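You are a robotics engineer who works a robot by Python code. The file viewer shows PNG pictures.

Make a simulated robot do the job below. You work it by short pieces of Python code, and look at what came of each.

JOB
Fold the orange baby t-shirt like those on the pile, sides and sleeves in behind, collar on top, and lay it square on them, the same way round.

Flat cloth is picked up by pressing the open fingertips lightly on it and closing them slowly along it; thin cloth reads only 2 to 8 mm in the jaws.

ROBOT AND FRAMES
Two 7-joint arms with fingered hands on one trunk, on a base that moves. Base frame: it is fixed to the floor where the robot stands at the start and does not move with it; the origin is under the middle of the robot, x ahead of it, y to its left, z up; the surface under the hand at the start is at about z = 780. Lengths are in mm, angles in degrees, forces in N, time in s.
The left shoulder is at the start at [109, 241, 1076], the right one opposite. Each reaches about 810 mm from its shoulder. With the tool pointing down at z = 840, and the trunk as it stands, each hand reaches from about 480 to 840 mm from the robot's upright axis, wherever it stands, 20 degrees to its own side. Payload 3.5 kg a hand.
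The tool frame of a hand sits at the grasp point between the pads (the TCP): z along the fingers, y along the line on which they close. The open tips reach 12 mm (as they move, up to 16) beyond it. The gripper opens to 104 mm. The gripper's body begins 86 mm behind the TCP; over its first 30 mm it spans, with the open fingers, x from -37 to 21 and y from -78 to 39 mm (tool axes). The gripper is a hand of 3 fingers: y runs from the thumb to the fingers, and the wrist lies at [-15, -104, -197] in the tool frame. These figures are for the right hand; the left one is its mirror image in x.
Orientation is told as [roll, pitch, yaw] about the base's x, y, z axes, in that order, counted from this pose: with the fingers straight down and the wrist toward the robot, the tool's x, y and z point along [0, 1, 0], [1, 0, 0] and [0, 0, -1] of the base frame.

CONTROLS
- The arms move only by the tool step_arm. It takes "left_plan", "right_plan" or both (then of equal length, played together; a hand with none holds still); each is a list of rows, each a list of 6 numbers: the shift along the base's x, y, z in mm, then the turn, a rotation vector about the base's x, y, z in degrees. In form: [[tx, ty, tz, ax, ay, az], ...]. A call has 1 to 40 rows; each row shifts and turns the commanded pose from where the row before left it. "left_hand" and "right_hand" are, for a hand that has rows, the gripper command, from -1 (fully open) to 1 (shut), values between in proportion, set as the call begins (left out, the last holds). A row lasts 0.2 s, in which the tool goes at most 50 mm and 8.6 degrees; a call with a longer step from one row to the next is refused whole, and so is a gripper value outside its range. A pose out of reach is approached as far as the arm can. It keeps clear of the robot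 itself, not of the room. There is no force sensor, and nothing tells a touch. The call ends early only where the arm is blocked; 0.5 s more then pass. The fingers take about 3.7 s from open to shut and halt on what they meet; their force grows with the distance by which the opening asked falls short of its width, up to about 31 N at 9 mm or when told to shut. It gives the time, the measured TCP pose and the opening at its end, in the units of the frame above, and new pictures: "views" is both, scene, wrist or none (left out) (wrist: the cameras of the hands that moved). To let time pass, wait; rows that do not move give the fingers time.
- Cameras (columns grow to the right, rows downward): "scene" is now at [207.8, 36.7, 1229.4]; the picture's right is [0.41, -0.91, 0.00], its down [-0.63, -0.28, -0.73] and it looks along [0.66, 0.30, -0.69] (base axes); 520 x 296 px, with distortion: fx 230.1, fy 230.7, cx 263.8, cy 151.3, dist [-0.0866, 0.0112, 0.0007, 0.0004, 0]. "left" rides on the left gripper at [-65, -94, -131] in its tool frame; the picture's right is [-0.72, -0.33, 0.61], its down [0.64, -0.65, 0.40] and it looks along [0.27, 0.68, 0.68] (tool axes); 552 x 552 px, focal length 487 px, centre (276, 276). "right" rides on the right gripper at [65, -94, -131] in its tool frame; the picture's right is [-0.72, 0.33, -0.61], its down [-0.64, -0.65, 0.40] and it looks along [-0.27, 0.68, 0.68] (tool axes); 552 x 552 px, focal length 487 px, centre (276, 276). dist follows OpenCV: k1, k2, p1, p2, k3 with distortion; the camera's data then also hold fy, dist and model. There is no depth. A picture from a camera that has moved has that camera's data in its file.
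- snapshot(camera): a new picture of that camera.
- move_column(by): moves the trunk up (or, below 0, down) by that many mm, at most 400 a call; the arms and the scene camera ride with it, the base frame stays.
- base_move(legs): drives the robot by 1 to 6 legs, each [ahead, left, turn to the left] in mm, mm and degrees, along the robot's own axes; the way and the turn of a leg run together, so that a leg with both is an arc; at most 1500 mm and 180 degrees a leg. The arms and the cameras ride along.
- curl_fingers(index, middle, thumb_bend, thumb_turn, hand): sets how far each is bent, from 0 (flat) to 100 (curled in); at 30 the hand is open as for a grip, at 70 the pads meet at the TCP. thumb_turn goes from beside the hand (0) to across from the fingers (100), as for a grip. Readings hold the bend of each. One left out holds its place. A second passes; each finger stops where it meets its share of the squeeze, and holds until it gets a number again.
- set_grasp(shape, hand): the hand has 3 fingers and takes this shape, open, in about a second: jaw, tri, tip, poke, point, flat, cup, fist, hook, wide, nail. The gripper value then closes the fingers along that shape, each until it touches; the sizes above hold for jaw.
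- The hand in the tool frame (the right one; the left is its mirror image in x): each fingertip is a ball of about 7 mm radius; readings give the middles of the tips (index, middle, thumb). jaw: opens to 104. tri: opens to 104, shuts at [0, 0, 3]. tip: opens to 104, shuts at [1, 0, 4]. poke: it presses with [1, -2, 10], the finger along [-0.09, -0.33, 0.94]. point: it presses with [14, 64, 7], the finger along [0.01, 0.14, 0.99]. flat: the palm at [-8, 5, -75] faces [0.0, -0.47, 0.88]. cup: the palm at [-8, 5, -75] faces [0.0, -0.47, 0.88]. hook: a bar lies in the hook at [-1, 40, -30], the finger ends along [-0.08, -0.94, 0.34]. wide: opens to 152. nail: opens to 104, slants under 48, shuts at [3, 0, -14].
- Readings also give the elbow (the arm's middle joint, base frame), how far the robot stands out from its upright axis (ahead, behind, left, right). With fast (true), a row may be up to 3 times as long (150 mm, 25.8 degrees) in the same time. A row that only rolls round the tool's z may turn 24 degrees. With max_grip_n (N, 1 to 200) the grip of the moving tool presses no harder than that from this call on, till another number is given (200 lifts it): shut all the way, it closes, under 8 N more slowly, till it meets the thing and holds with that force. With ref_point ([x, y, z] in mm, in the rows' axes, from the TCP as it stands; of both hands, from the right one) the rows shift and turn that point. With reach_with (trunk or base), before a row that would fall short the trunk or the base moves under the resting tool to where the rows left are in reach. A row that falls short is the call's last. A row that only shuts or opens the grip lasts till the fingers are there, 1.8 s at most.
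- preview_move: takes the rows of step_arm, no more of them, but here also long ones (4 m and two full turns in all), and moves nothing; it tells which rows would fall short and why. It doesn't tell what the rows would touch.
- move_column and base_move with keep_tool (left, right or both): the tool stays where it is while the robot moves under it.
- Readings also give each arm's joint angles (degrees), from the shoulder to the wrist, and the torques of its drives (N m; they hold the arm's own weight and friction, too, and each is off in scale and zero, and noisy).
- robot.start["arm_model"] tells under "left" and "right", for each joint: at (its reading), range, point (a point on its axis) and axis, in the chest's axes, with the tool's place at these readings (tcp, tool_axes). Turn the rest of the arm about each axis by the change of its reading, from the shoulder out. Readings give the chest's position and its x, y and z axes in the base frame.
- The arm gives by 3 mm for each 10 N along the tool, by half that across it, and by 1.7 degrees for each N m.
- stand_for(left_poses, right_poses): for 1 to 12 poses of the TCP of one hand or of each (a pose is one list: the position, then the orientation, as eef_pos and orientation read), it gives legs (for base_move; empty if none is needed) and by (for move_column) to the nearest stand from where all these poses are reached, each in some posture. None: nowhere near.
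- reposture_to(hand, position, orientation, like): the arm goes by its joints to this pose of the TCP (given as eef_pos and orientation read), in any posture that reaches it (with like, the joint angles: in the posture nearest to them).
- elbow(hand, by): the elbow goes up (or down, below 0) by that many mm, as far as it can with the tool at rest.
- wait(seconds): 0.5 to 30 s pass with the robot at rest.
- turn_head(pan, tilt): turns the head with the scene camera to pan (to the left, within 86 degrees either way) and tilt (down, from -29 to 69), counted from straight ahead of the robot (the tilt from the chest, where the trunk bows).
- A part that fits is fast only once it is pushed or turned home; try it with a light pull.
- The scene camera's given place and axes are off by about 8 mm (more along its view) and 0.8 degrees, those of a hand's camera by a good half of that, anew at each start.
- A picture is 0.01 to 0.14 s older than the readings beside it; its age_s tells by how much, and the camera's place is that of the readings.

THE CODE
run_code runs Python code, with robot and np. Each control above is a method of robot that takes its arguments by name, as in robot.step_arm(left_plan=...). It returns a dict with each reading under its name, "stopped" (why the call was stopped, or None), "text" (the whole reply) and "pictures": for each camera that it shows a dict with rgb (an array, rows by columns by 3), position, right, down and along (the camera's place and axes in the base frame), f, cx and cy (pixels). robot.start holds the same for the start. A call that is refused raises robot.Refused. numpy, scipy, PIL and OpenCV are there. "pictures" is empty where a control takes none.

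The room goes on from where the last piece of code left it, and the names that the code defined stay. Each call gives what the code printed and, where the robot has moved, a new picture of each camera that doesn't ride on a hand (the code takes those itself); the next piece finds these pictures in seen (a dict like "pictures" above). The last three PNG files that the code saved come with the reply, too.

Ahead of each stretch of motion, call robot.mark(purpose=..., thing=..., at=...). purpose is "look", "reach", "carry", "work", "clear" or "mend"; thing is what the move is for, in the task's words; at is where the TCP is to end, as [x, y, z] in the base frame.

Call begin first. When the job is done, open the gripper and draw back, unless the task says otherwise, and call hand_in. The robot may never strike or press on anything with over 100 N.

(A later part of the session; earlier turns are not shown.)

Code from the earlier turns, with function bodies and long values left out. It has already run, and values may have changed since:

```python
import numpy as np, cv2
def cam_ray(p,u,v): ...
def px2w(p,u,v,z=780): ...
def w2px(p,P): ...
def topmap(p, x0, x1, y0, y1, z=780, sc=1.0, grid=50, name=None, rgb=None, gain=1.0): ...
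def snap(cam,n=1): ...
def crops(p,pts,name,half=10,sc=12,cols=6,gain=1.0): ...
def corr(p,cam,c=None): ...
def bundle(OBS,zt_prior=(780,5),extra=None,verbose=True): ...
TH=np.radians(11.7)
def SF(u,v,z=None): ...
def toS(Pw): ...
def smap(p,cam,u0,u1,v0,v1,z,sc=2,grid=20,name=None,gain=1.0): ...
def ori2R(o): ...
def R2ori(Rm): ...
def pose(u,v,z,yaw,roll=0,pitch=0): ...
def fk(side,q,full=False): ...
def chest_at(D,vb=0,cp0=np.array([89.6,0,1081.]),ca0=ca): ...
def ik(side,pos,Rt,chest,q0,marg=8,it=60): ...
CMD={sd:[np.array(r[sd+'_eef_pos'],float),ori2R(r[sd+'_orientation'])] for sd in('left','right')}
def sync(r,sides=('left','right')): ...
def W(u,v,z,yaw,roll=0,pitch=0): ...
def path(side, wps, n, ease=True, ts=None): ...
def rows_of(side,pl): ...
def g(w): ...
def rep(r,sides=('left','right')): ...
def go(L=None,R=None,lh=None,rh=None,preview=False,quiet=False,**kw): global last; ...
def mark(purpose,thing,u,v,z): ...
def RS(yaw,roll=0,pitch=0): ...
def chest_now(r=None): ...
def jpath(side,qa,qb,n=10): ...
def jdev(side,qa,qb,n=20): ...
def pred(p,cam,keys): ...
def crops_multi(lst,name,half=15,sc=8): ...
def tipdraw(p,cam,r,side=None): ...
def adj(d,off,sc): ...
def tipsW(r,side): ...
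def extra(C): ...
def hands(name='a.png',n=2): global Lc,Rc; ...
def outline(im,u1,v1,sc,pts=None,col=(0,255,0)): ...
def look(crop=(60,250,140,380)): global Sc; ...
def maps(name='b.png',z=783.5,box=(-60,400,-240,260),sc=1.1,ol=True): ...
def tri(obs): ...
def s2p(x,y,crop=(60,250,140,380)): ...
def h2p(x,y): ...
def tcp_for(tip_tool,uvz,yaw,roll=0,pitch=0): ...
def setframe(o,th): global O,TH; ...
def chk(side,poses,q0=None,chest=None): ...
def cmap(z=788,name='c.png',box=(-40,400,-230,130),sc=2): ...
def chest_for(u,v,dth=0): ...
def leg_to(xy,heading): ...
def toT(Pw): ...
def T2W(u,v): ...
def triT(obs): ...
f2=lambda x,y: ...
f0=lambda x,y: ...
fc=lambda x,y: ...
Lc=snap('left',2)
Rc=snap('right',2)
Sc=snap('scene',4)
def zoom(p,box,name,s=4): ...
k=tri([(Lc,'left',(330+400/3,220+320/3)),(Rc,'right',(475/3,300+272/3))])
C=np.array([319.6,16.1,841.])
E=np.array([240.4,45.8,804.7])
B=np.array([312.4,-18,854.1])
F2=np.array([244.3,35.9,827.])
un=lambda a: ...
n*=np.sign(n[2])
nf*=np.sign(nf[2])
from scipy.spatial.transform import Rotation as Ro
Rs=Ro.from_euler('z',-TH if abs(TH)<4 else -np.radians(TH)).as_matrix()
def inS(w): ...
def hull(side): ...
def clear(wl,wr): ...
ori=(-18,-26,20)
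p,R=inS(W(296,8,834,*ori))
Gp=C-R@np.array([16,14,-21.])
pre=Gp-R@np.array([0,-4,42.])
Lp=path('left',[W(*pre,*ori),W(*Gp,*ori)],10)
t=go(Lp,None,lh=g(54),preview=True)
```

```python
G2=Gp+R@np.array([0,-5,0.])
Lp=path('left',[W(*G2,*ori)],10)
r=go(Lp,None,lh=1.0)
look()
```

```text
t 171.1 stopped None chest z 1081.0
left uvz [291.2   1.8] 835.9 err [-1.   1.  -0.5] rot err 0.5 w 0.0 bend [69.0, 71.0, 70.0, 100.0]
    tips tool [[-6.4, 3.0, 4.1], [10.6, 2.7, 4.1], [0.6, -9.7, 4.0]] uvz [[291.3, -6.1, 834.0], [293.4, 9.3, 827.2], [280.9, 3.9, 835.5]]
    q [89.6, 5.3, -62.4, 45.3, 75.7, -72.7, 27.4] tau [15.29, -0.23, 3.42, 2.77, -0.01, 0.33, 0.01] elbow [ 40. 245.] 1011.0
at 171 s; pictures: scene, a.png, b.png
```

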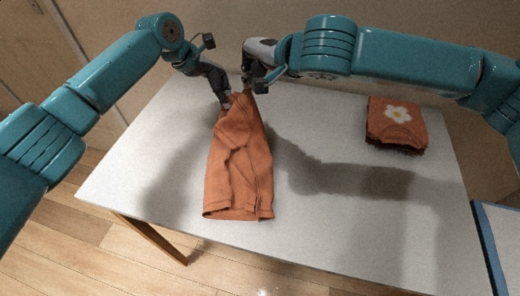

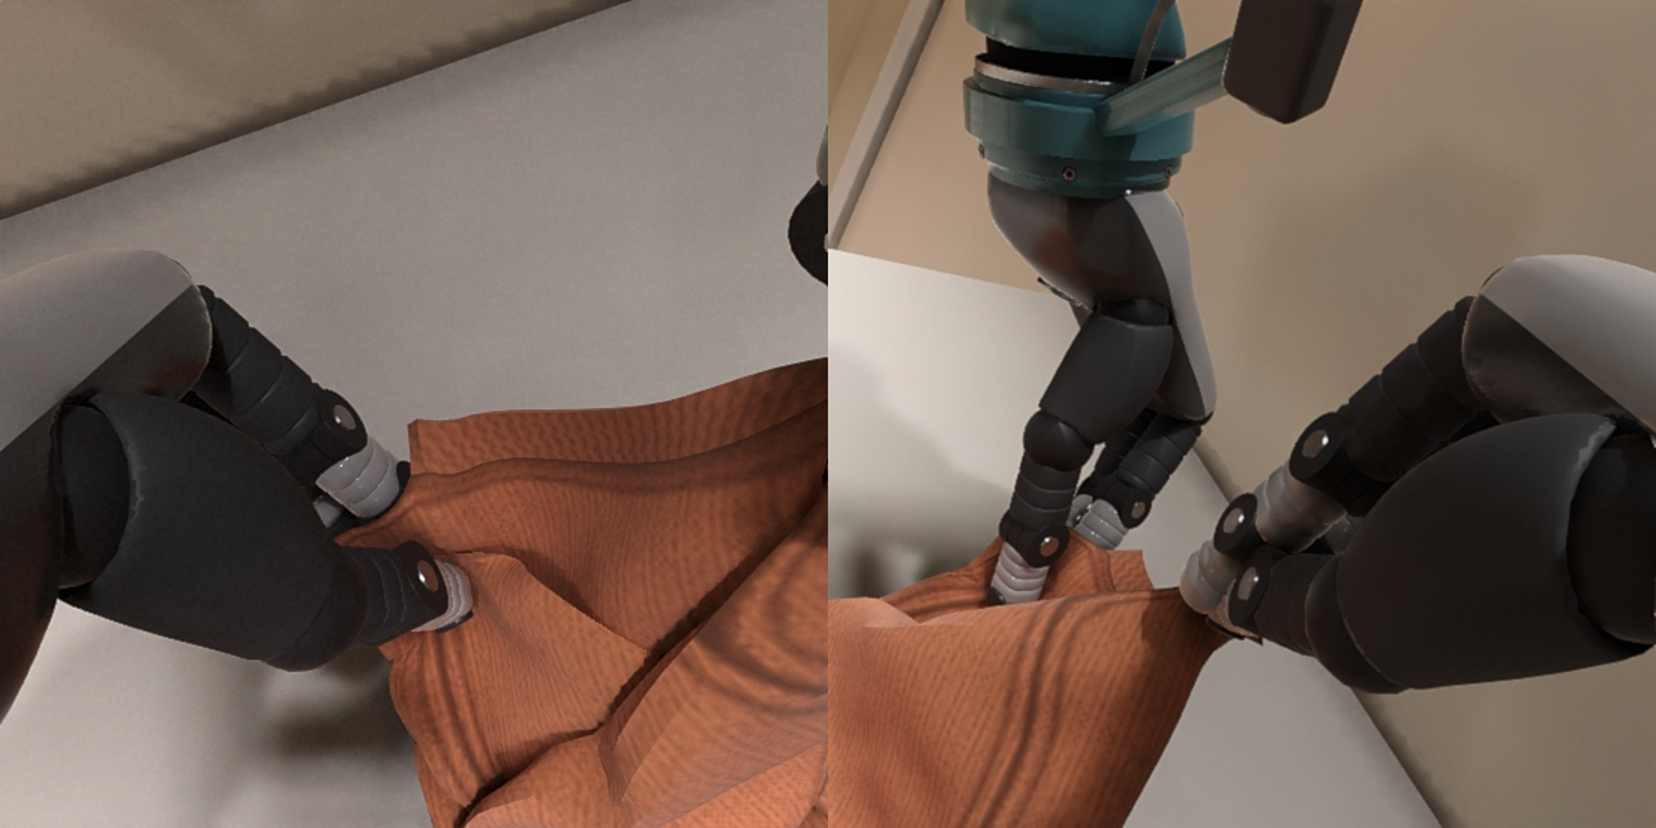

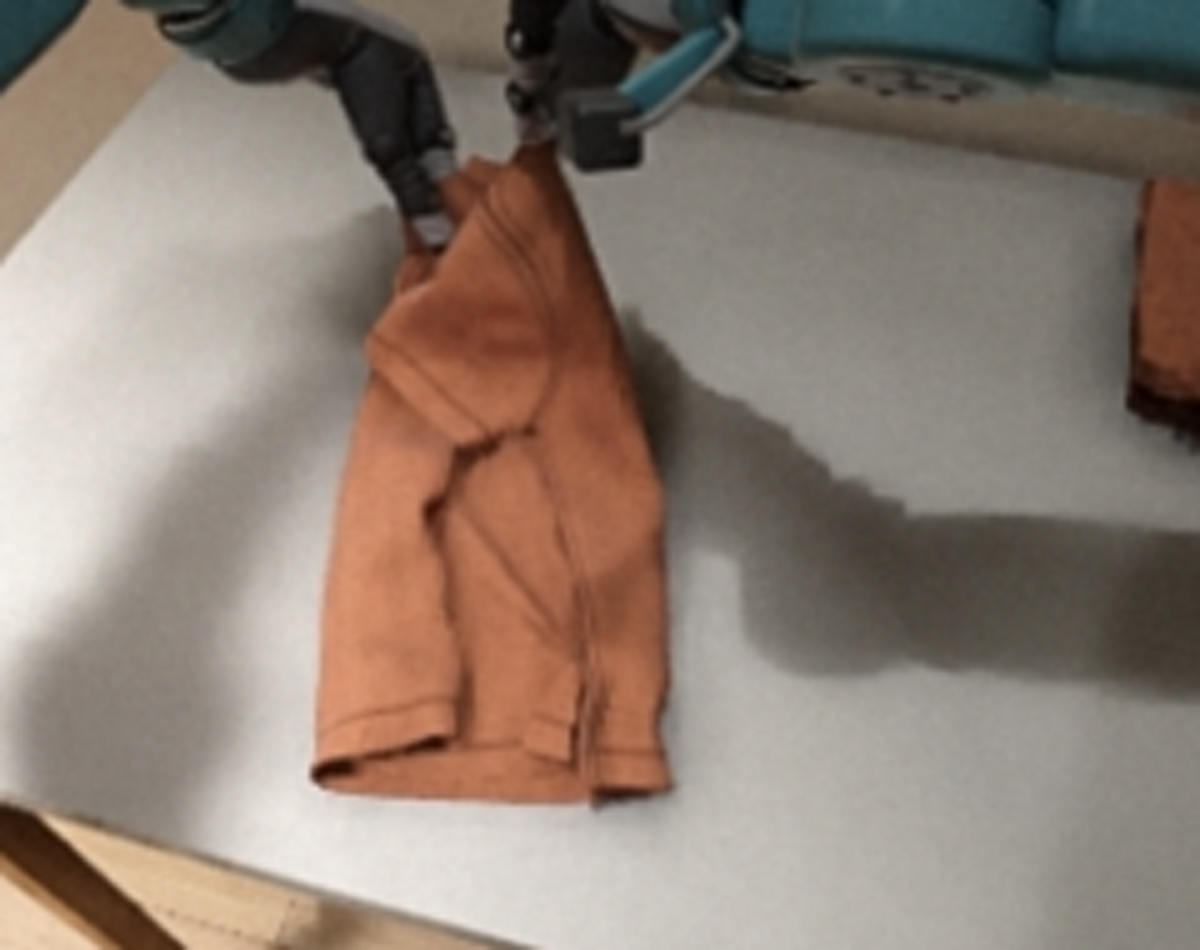

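```python
mark('work','orange baby t-shirt, fold the top half over',232,54,910)
Lp=path('left',[W(272,34,872,-18,-18,5),W(232,54,910,-18,-10,-18)],10)
for w in (W(272,34,872,-18,-18,5),W(232,54,910,-18,-10,-18)): print(clear(w,CMD['right']),np.linalg.norm(w[0]-CMD['right'][0]))
r=go(Lp,None)
look()
```

```text
(68, 10, 3) 105.41347162483548
(49, 10, 10) 104.24970023937719
t 173.6 stopped None chest z 1080.5
left uvz [231.4  55.1] 909.7 err [-1.1  0.5 -0.3] rot err 0.6 w 0.0 bend [69.0, 71.0, 70.0, 100.0]
    tips tool [[-7.1, 3.5, 4.0], [10.0, 2.3, 3.8], [0.6, -9.7, 4.0]] uvz [[233.0, 46.5, 908.2], [237.9, 62.6, 905.3], [223.8, 57.4, 902.8]]
    q [82.4, 36.4, -66.9, 114.6, 36.9, -65.5, 60.1] tau [11.93, 1.35, 6.07, 1.84, -0.77, 0.55, 0.07] elbow [-14. 400.] 989.1
at 174 s; pictures: scene, a.png, b.png
```

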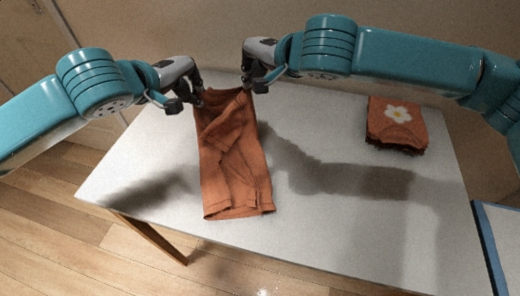

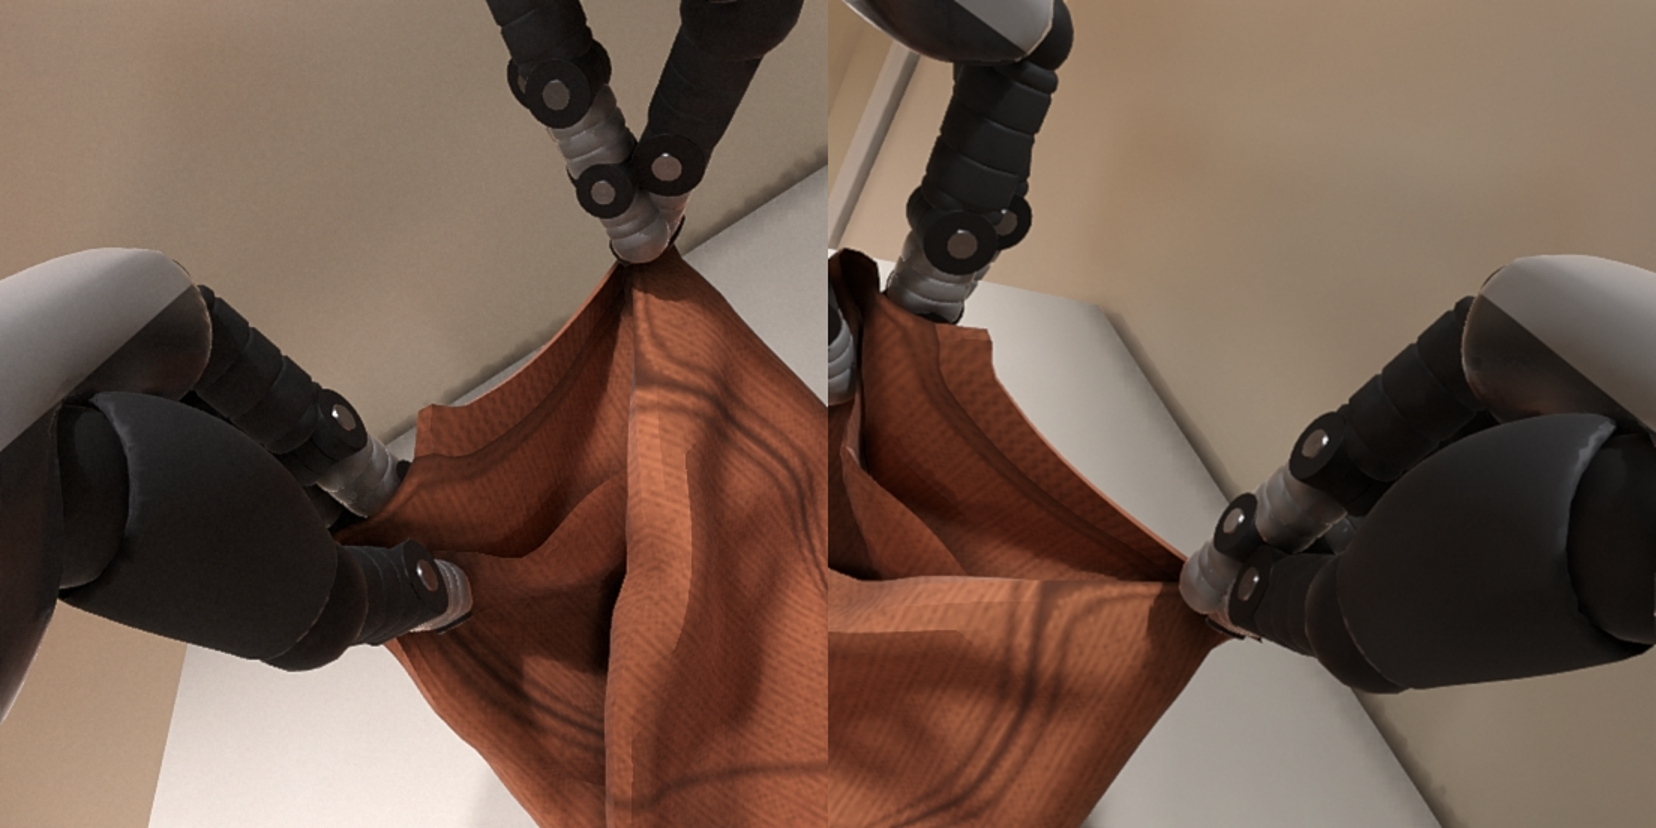

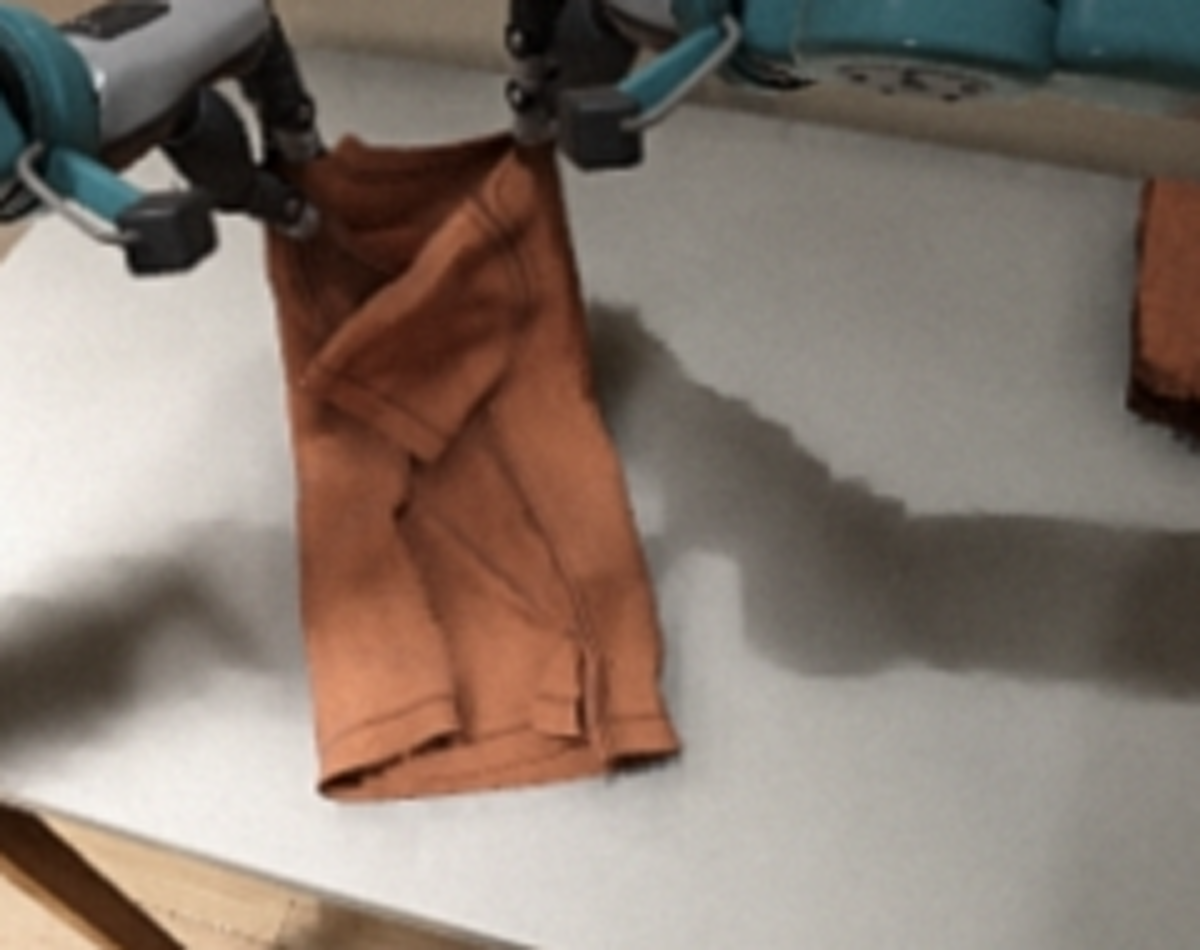

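```python
import inspect
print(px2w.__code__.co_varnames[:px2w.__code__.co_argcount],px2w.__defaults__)
def sp(x,y,z,p=None):
    p=p or Sc
    P=px2w(corr(p,'scene'),*s2p(x,y),z) if False else None
    return P
try:
    print(px2w(corr(Sc,'scene'),*s2p(320,790),785))
except Exception as e:
    print(e)
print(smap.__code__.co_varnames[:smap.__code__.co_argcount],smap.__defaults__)
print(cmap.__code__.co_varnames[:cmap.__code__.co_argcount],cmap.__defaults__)
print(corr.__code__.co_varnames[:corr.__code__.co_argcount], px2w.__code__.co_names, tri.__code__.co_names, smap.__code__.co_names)
```

```text
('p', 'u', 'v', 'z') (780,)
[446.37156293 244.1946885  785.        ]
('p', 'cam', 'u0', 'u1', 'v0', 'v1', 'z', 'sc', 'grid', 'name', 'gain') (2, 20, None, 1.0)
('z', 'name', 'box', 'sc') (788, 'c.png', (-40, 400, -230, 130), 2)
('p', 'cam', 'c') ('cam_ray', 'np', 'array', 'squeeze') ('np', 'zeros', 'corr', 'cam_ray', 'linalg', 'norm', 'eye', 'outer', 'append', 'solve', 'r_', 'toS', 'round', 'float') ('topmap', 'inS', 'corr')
at 174 s; pictures: none, as the robot has not moved
```

```python
poseS=inS
import types
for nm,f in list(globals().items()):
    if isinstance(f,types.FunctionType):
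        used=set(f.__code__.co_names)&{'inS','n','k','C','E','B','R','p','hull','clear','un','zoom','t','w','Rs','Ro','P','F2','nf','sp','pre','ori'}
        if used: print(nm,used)
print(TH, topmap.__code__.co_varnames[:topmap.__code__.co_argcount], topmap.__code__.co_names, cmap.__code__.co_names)
def inS(p):
    q=dict(p)
    P=np.array(p['position'],float)
    q['position']=np.r_[toS(P)[:2],P[2]]
    for a in ('right','down','along'): q[a]=Rs@np.array(p[a],float)
    return q
im=smap(Sc,'scene',-40,260,-140,140,786,3,name='c.png')
def sp(x,y,z):
    P=px2w(corr(Sc,'scene'),*s2p(x,y),z); return np.round(toS(P)[:2],1)
for nm,x,y,z in [('hemL',320,792,785),('hemR',680,750,785),('L',312,700,786),('L',302,600,786),('L',300,500,790),('R',662,660,786),('R',650,600,786),('R',630,530,787)]:
    print(nm,sp(x,y,z))
```

```text
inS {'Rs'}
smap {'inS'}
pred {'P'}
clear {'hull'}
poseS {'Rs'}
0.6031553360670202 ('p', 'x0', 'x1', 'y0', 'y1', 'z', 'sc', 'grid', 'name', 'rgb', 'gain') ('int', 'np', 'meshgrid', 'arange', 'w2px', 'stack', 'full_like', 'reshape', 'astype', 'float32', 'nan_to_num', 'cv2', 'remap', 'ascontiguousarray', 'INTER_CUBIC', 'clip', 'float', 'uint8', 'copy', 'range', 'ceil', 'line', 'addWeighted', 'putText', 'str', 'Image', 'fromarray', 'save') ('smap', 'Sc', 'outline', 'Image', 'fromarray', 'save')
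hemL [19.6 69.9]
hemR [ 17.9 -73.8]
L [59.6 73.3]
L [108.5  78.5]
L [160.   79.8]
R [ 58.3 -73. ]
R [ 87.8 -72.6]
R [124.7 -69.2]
at 174 s; pictures: c.png
```

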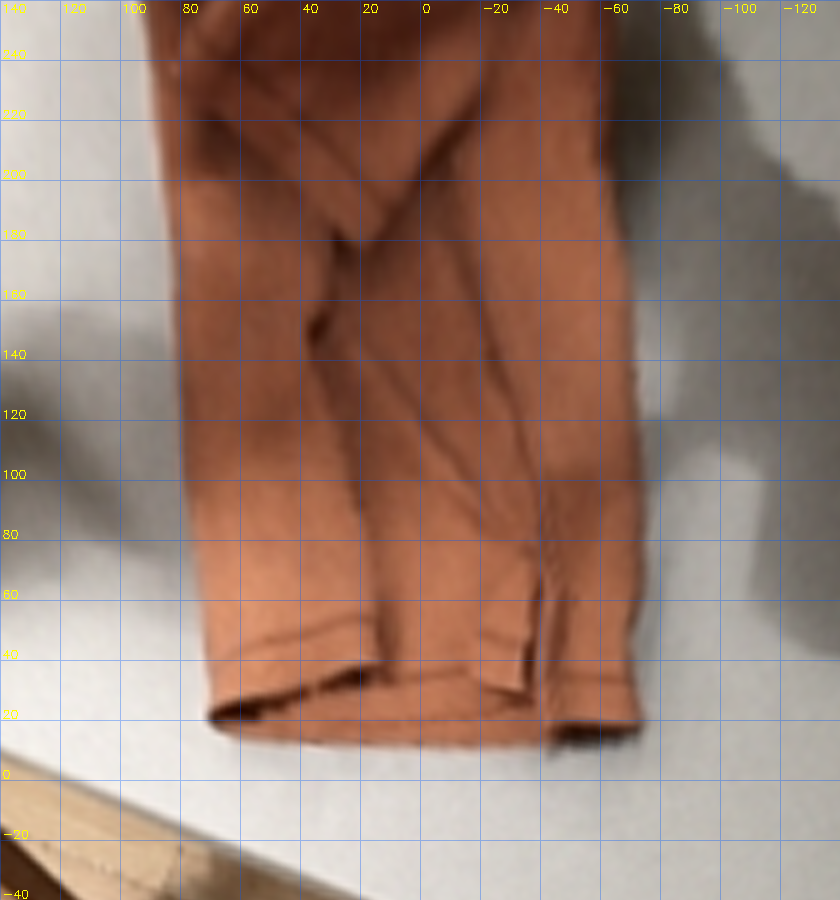

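```python
print('left collar tip',tri([(Lc,'left',h2p(422,407)),(Rc,'right',h2p(988,330)),(Sc,'scene',s2p(347,137))]))
print('left collar base',tri([(Lc,'left',h2p(415,458)),(Rc,'right',h2p(935,325))]))
print(robot.start['arm_model']['left'].keys() if isinstance(robot.start['arm_model']['left'],dict) else '')
print([j['range'] for j in robot.start['arm_model']['left']['joints']] if 'joints' in robot.start['arm_model']['left'] else robot.start['arm_model']['left'])
print('here')
chk('left',[(205,55,914,-18,-10,-32),(180,55,912,-18,-10,-36)])
chk('right',[(210,-48,934,18,9,-32),(180,-48,932,18,9,-36)])
for ub in (-472,-510):
    print('base at',ub)
    ch=chest_for(ub,0,0)
    chk('left',[(110,55,895,-18,-10,-36),(70,52,865,-18,-10,-45),(40,50,828,-18,-10,-52)],chest=ch)
    chk('right',[(100,-50,910,18,9,-36),(55,-52,872,18,9,-45),(22,-54,828,18,9,-52)],chest=ch)
```

```text
left collar tip (array([230.7,  31.5, 937.6]), [0.5, 2.1, 2.4])
left collar base (array([227.6,  40.3, 932.2]), [0.9, 0.9])
dict_keys(['at', 'range', 'point', 'axis', 'slides', 'tcp', 'tool_axes'])
{'at': [13.91, 72.57, 58.14, 127.37, 90.4, -113.62, 24.33], 'range': [[-66.0, 170.0], [-23.0, 147.0], [-147.0, 147.0], [2.0, 144.0], [-164.0, 164.0], [-115.0, 115.0], [-172.0, 172.0]], 'point': [[20.0, 173.5, 0.0], [20.0, 240.5, 0.0], [26.5, 326.8, -26.3], [50.8, 535.6, -61.5], [76.6, 528.2, 28.2], [116.2, 456.9, 199.1], [159.1, 456.9, 164.7]], 'axis': [[0.0, -1.0, 0.0], [0.9707, 0.0, 0.2403], [-0.072, -0.9541, 0.2908], [0.9455, -0.1581, -0.2848], [-0.2088, 0.3769, -0.9024], [-0.2566, -0.9116, -0.3213], [-0.781, -0.0003, 0.6246]], 'slides': [False, False, False, False, False, False, False], 'tcp': [266.2, 441.8, 33.9], 'tool_axes': [[-0.0009, 1.0, -0.0005], [0.9688, 0.001, 0.2478], [0.2478, -0.0003, -0.9688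]]}
here
left (205, 55, 914, -18, -10, -32) err 0.0 [ 72.  41. -66. 127.  16. -62.  68.] elbow [-43. 420.] 955.0
left (180, 55, 912, -18, -10, -36) err 0.0 [ 67.  43. -66. 133.   6. -63.  71.] elbow [-59. 427.] 941.0
right (210, -48, 934, 18, 9, -32) err 0.0 [ 91.  43. -82. 127.  18. -62.  81.] elbow [ -18. -423.] 1023.0
right (180, -48, 932, 18, 9, -36) err 0.0 [ 87.  44. -83. 134.   8. -66.  84.] elbow [ -28. -430.] 1008.0
base at -472
left (110, 55, 895, -18, -10, -36) err 0.0 [ 67.  41. -65. 124.   6. -56.  69.] elbow [-162.  419.] 935.0
left (70, 52, 865, -18, -10, -45) err 0.0 [ 51.  42. -65. 129. -19. -52.  77.] elbow [-209.  424.] 890.0
left (40, 50, 828, -18, -10, -52) err 0.0 [ 38.  42. -66. 127. -46. -46.  88.] elbow [-254.  423.] 860.0
right (100, -50, 910, 18, 9, -36) err 0.0 [ 84.  43. -83. 127.   5. -60.  83.] elbow [-138. -427.] 996.0
right (55, -52, 872, 18, 9, -45) err 0.0 [ 70.  46. -86. 133. -23. -62.  91.] elbow [-172. -437.] 946.0
right (22, -54, 828, 18, 9, -52) err 0.0 [ 59.  46. -92. 130. -49. -62. 101.] elbow [-204. -438.] 911.0
base at -510
left (110, 55, 895, -18, -10, -36) err 0.0 [ 69.  38. -65. 116.  10. -51.  66.] elbow [-188.  408.] 939.0
left (70, 52, 865, -18, -10, -45) err 0.0 [ 53.  39. -62. 122. -15. -46.  74.] elbow [-236.  413.] 889.0
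left (40, 50, 828, -18, -10, -52) err 0.0 [ 38.  38. -59. 121. -40. -39.  84.] elbow [-286.  407.] 851.0
right (100, -50, 910, 18, 9, -36) err 0.0 [ 85.  41. -82. 119.   8. -54.  81.] elbow [-168. -418.] 998.0
right (55, -52, 872, 18, 9, -45) err 0.0 [ 70.  44. -82. 126. -20. -55.  90.] elbow [-204. -430.] 946.0
right (22, -54, 828, 18, 9, -52) err 0.0 [ 58.  45. -86. 124. -46. -55. 101.] elbow [-237. -432.] 908.0
at 174 s; pictures: none, as the robot has not moved
```

```python
mark('work','orange baby t-shirt, fold the top half over',188,0,925)
Lp=path('left',[W(188,57,917,-18,-10,-35)],7)
Rp=path('right',[W(188,-47,933,18,9,-35)],7)
print(clear(W(188,57,917,-18,-10,-35),W(188,-47,933,18,9,-35)))
r=go(Lp,Rp)
look()
im=smap(Sc,'scene',-40,260,-140,140,786,3,name='c.png')
```

```text
(65, 10, 10)
t 175.6 stopped None chest z 1081.7
left uvz [188.1  58.3] 916.9 err [-0.7  1.1 -0.1] rot err 0.6 w 0.0 bend [69.0, 71.0, 70.0, 100.0]
    tips tool [[-7.3, 4.5, 3.9], [10.0, 2.3, 3.8], [0.6, -9.7, 4.0]] uvz [[190.5, 49.2, 917.4], [195.7, 65.5, 913.8], [182.8, 60.0, 908.0]]
    q [70.6, 43.4, -67.4, 131.6, 8.7, -61.9, 71.5] tau [9.85, 1.87, 4.89, 1.98, -0.76, 0.31, 0.04] elbow [-54. 429.] 954.0
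right uvz [187.5 -47.7] 932.6 err [ 0.  -0.9 -0.4] rot err 0.3 w 0.0 bend [72.0, 70.0, 70.0, 100.0]
    tips tool [[6.1, -2.3, 1.3], [-13.9, 5.0, 4.9], [-3.1, 1.7, 0.6]] uvz [[184.0, -42.3, 931.0], [199.3, -57.5, 929.8], [190.4, -49.9, 932.7]]
    q [89.2, 44.0, -84.0, 132.2, 10.3, -64.7, 84.4] tau [10.01, 0.67, 7.13, 1.35, -0.67, 0.21, 0.04] elbow [ -26. -428.] 1018.0
at 176 s; pictures: scene, a.png, b.png, c.png
```

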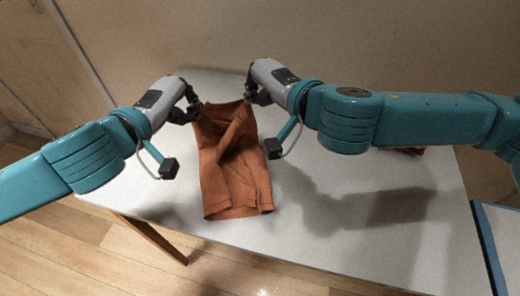

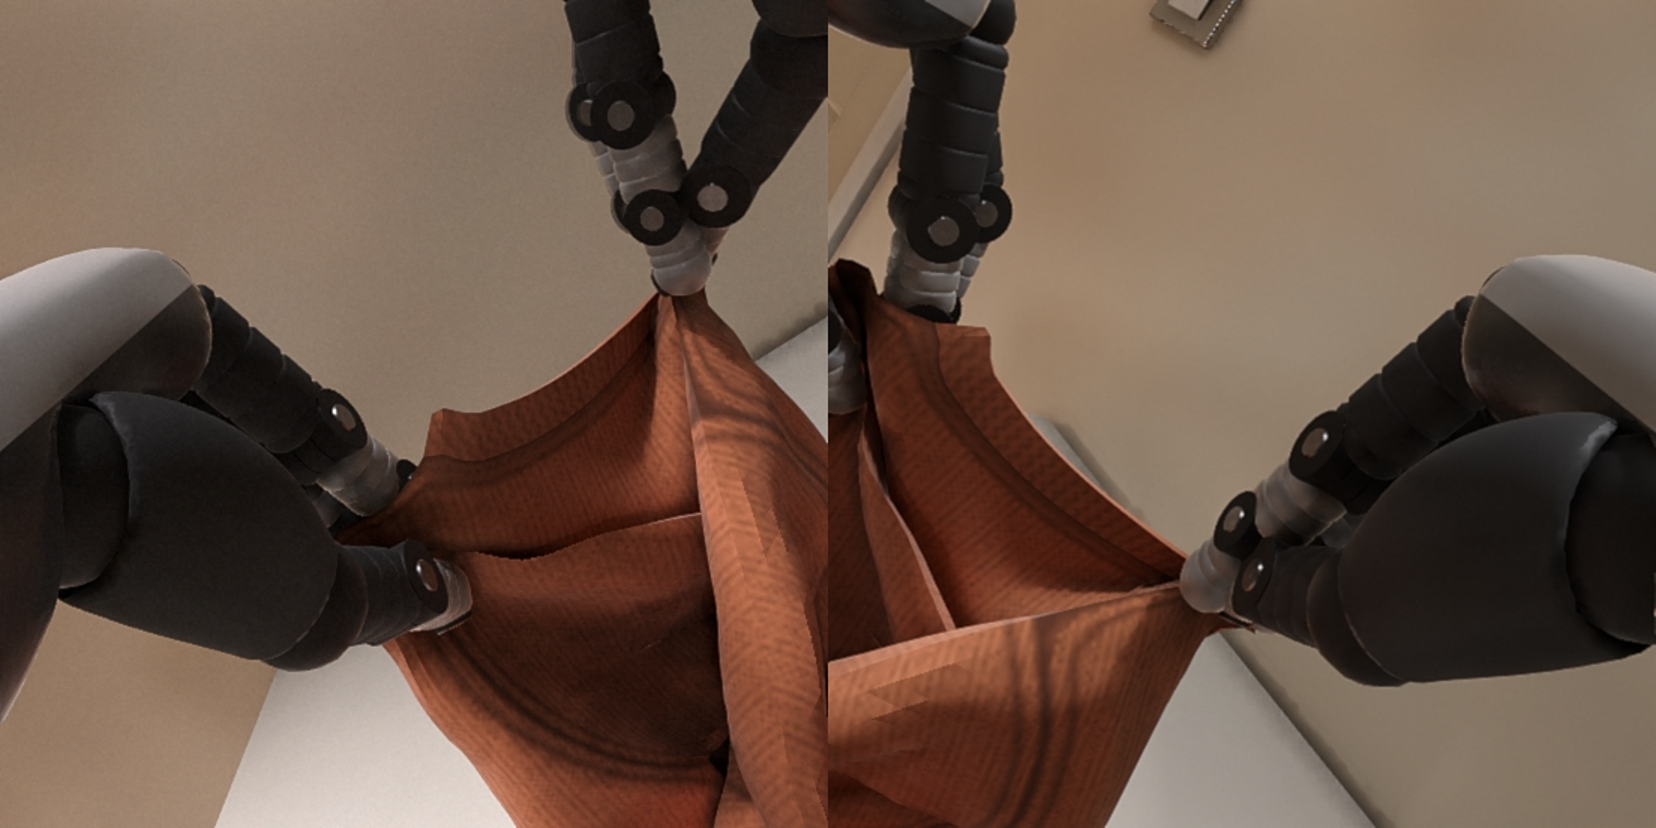

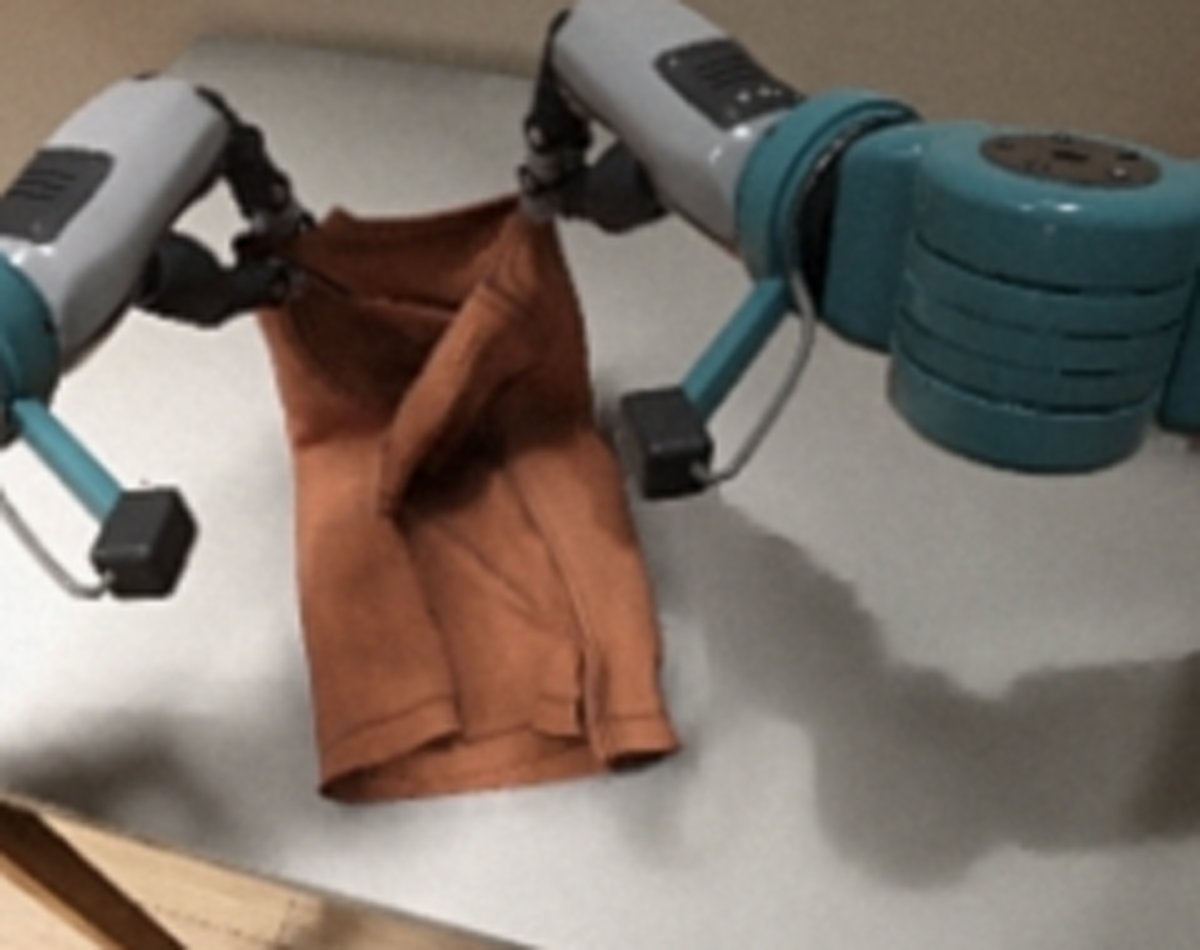

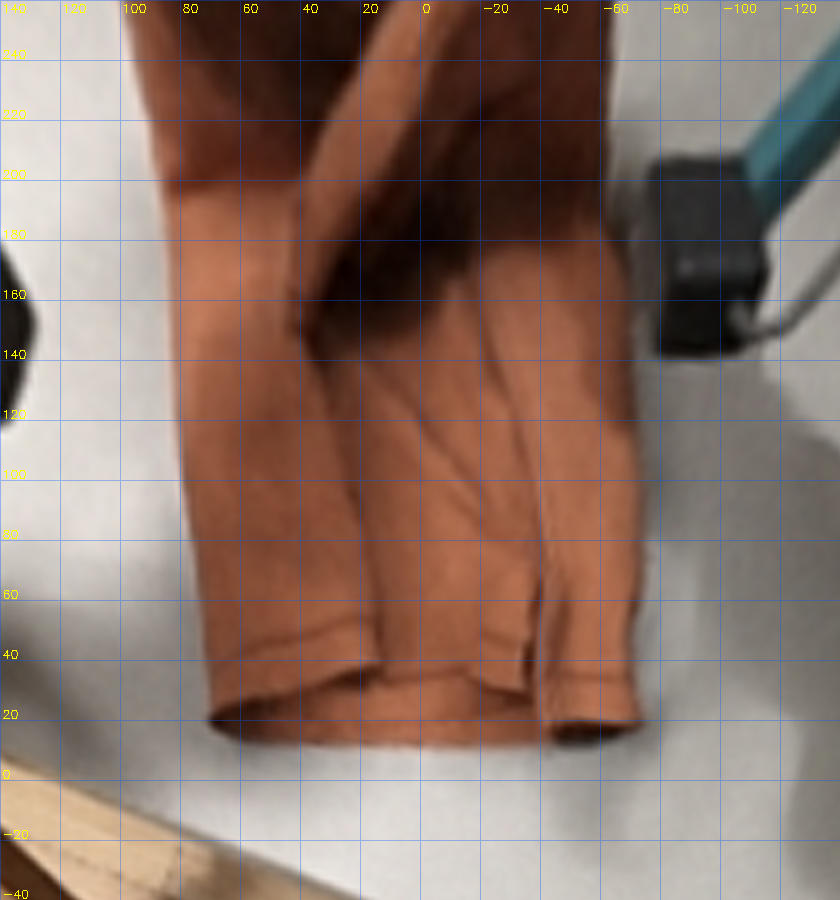

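```python
mark('work','orange baby t-shirt, fold the top half over',188,0,925)
r=robot.base_move(legs=[[-125,0,0]],keep_tool='both'); last=r; sync(r); rep(r)
print(r['text'][:600])
look()
im=smap(Sc,'scene',-40,260,-140,140,786,3,name='c.png')
```

```text
t 179.2 stopped None chest z 1080.9
left uvz [189.5  58.5] 916.3 err [0. 0. 0.] rot err 0.0 w 0.0 bend [69.0, 71.0, 70.0, 100.0]
    tips tool [[-7.3, 4.5, 3.9], [10.0, 2.3, 3.8], [0.6, -9.7, 4.0]] uvz [[192.0, 49.4, 916.8], [197.2, 65.7, 913.2], [184.2, 60.2, 907.4]]
    q [78.9, 35.1, -68.3, 102.0, 18.9, -43.7, 62.4] tau [12.77, 0.96, 5.7, 2.37, -0.72, 0.42, 0.08] elbow [-140.  394.] 973.0
right uvz [189.8 -46.9] 933.0 err [0. 0. 0.] rot err 0.0 w 0.0 bend [72.0, 70.0, 70.0, 100.0]
    tips tool [[5.5, -1.4, 2.9], [-11.9, 7.4, 5.5], [-1.3, 1.5, 1.7]] uvz [[187.9, -41.3, 930.6], [202.9, -54.1, 931.2], [192.3, -47.2, 932.3]]
    q [93.0, 36.3, -83.7, 102.6, 18.3, -44.0, 76.5] tau [12.49, 0.07, 7.63, 1.65, -0.54, 0.26, 0.05] elbow [-122. -395.] 1028.0
t: 179.2
left_eef_pos: [592.1, 330.7, 916.3]
left_orientation: [-9.6, -35.4, 16.3]
left_grip_width: 0.0
left_shape: jaw
left_bend: [69.0, 71.0, 70.0, 100.0]
left_fingertips: [[-7.3, 4.5, 3.9], [10.0, 2.3, 3.8], [0.6, -9.7, 4.0]]
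left_joint angles: [78.9, 35.1, -68.3, 102.0, 18.9, -43.7, 62.4]
left_joint torques: [12.77, 0.96, 5.7, 2.37, -0.72, 0.42, 0.08]
left_elbow: [131.0, 420.0, 973.0]
right_eef_pos: [652.1, 244.0, 933.0]
right_orientation: [9.2, -35.0, 52.5]
right_grip_width: 0.0
right_shape: jaw
right_bend: [72.0, 70.0, 70.0, 100.0]
right_fingertips: [[5.5, -1.4, 2.9], [-11.9, 7.4, 5.5],
at 179 s; pictures: scene, a.png, b.png, c.png
```

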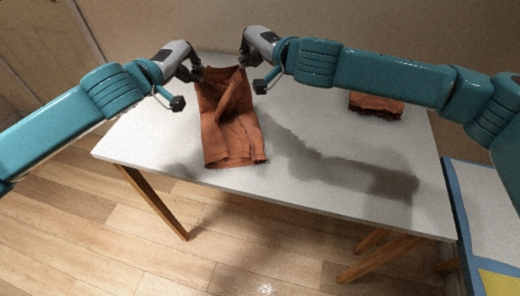

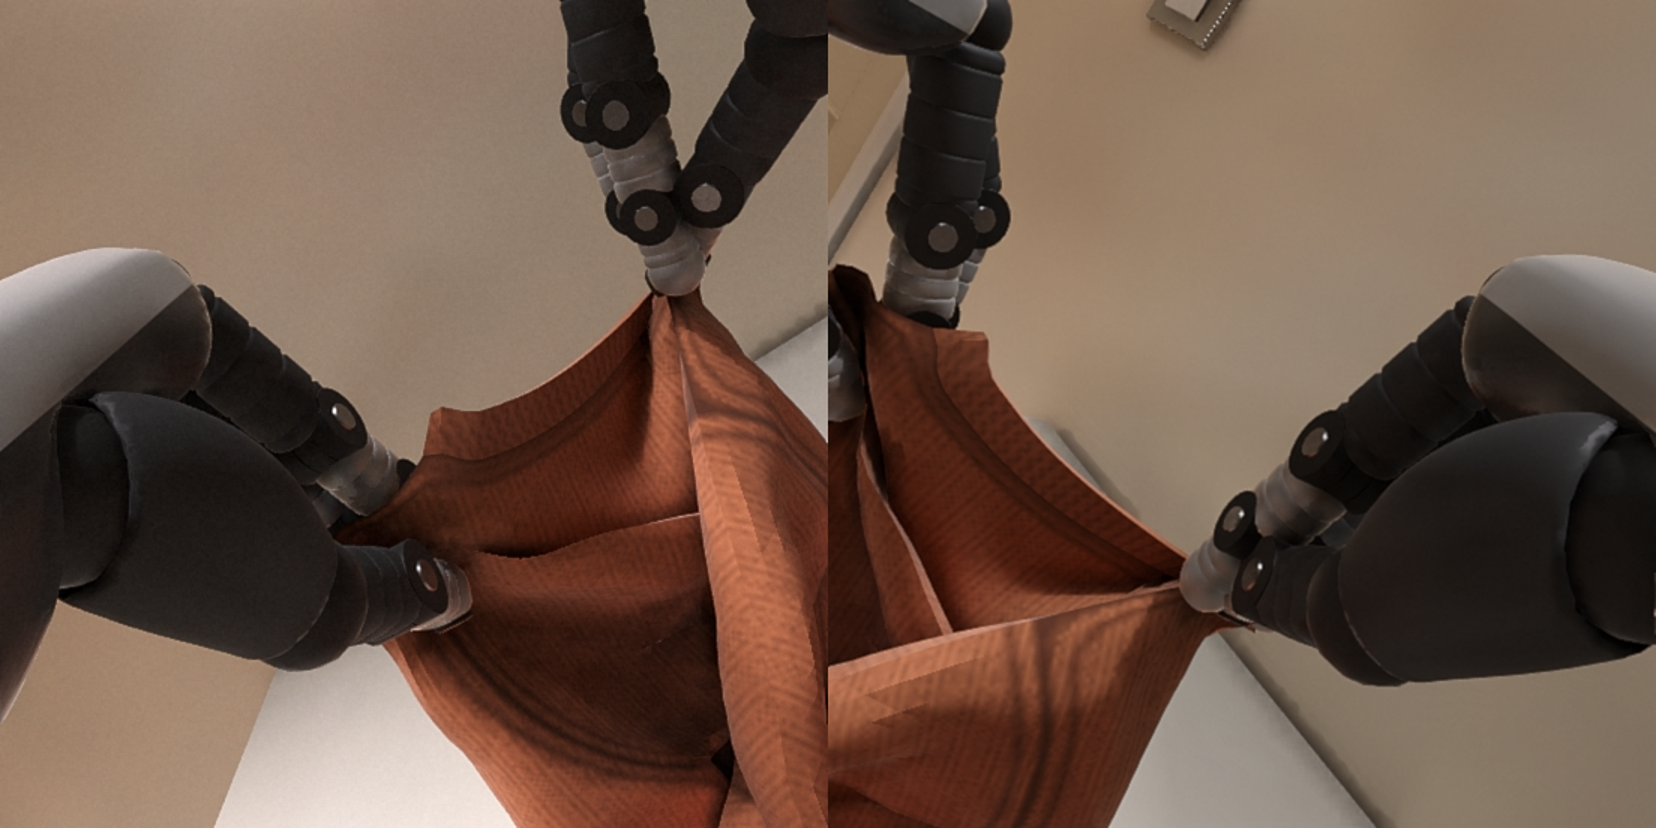

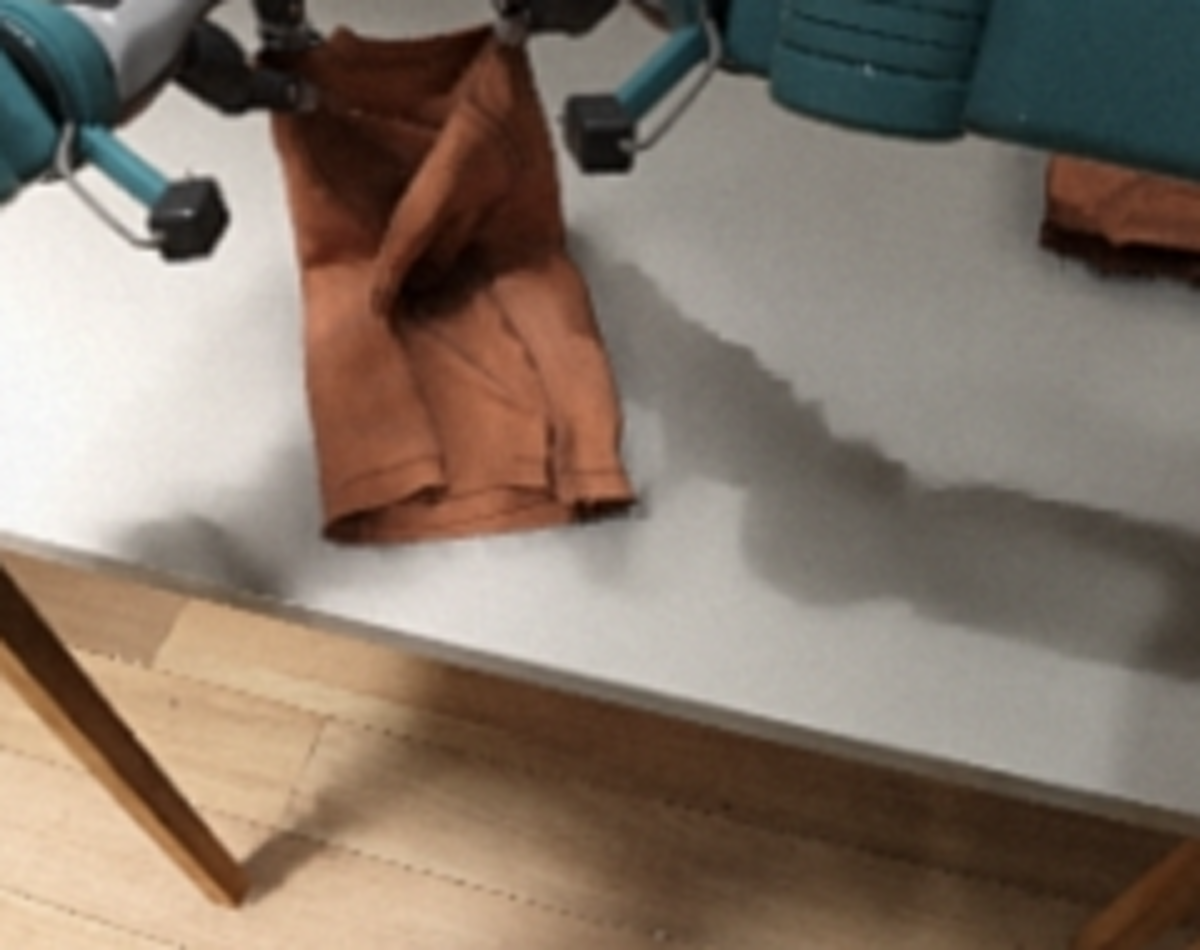

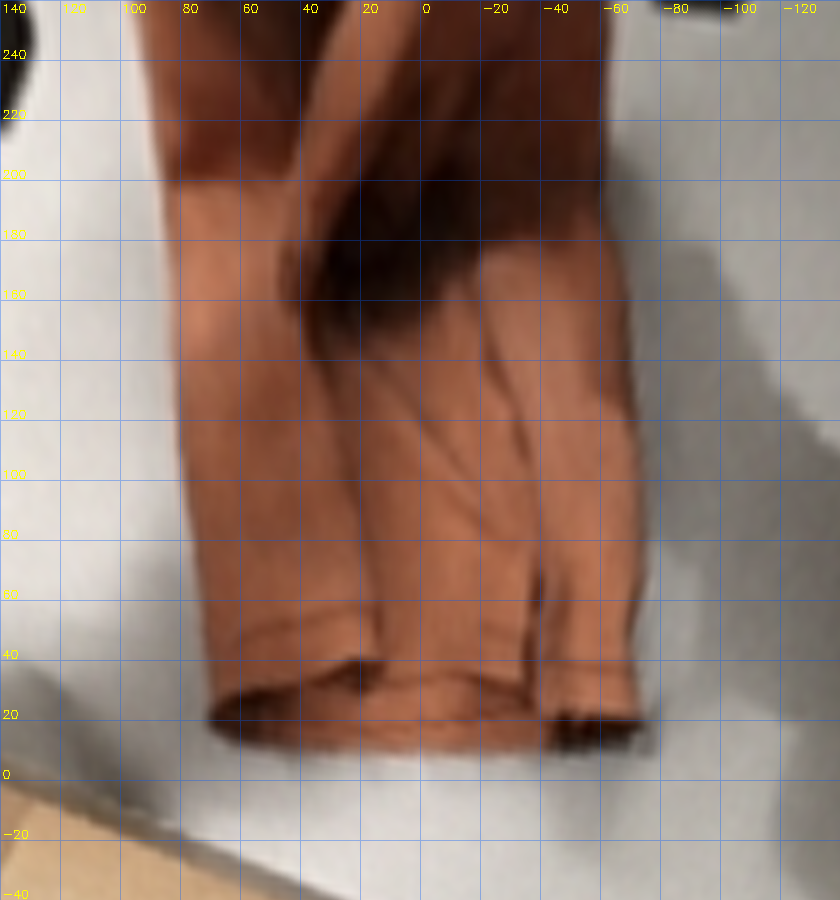

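```python
mark('work','orange baby t-shirt, fold the top half over',95,0,890)
Lp=path('left',[W(145,57,909,-18,-10,-39),W(100,55,884,-18,-10,-44)],9)
Rp=path('right',[W(142,-48,924,18,9,-39),W(90,-50,894,18,9,-44)],9)
r=go(Lp,Rp)
def look2(crop=(40,220,150,350)):
    look(crop)
look()
im=smap(Sc,'scene',-40,260,-140,140,786,3,name='c.png')
```

```text
t 181.4 stopped None chest z 1081.3
left uvz [100.   55.4] 884.4 err [-0.3  0.4  0.4] rot err 0.3 w 0.0 bend [69.0, 71.0, 70.0, 100.0]
    tips tool [[-7.3, 4.5, 3.9], [10.0, 2.3, 3.8], [0.6, -9.7, 4.0]] uvz [[102.4, 46.4, 885.6], [108.0, 62.5, 882.0], [96.0, 56.7, 874.8]]
    q [59.6, 40.6, -64.6, 122.2, -9.1, -48.7, 74.0] tau [9.47, 2.13, 4.66, 2.76, -0.83, 0.38, 0.1] elbow [-197.  419.] 912.0
right uvz [ 89.9 -49.6] 894.1 err [-0.3  0.3  0.1] rot err 0.1 w 0.0 bend [72.0, 70.0, 70.0, 100.0]
    tips tool [[5.5, -1.4, 2.9], [-11.9, 7.4, 5.5], [-1.3, 1.5, 1.7]] uvz [[88.5, -43.9, 891.7], [103.2, -56.7, 894.0], [92.5, -49.8, 893.8]]
    q [74.9, 43.8, -81.9, 125.6, -12.8, -55.7, 88.3] tau [9.09, 1.37, 6.73, 3.23, -0.63, -0.04, 0.04] elbow [-169. -428.] 963.0
at 182 s; pictures: scene, a.png, b.png, c.png
```

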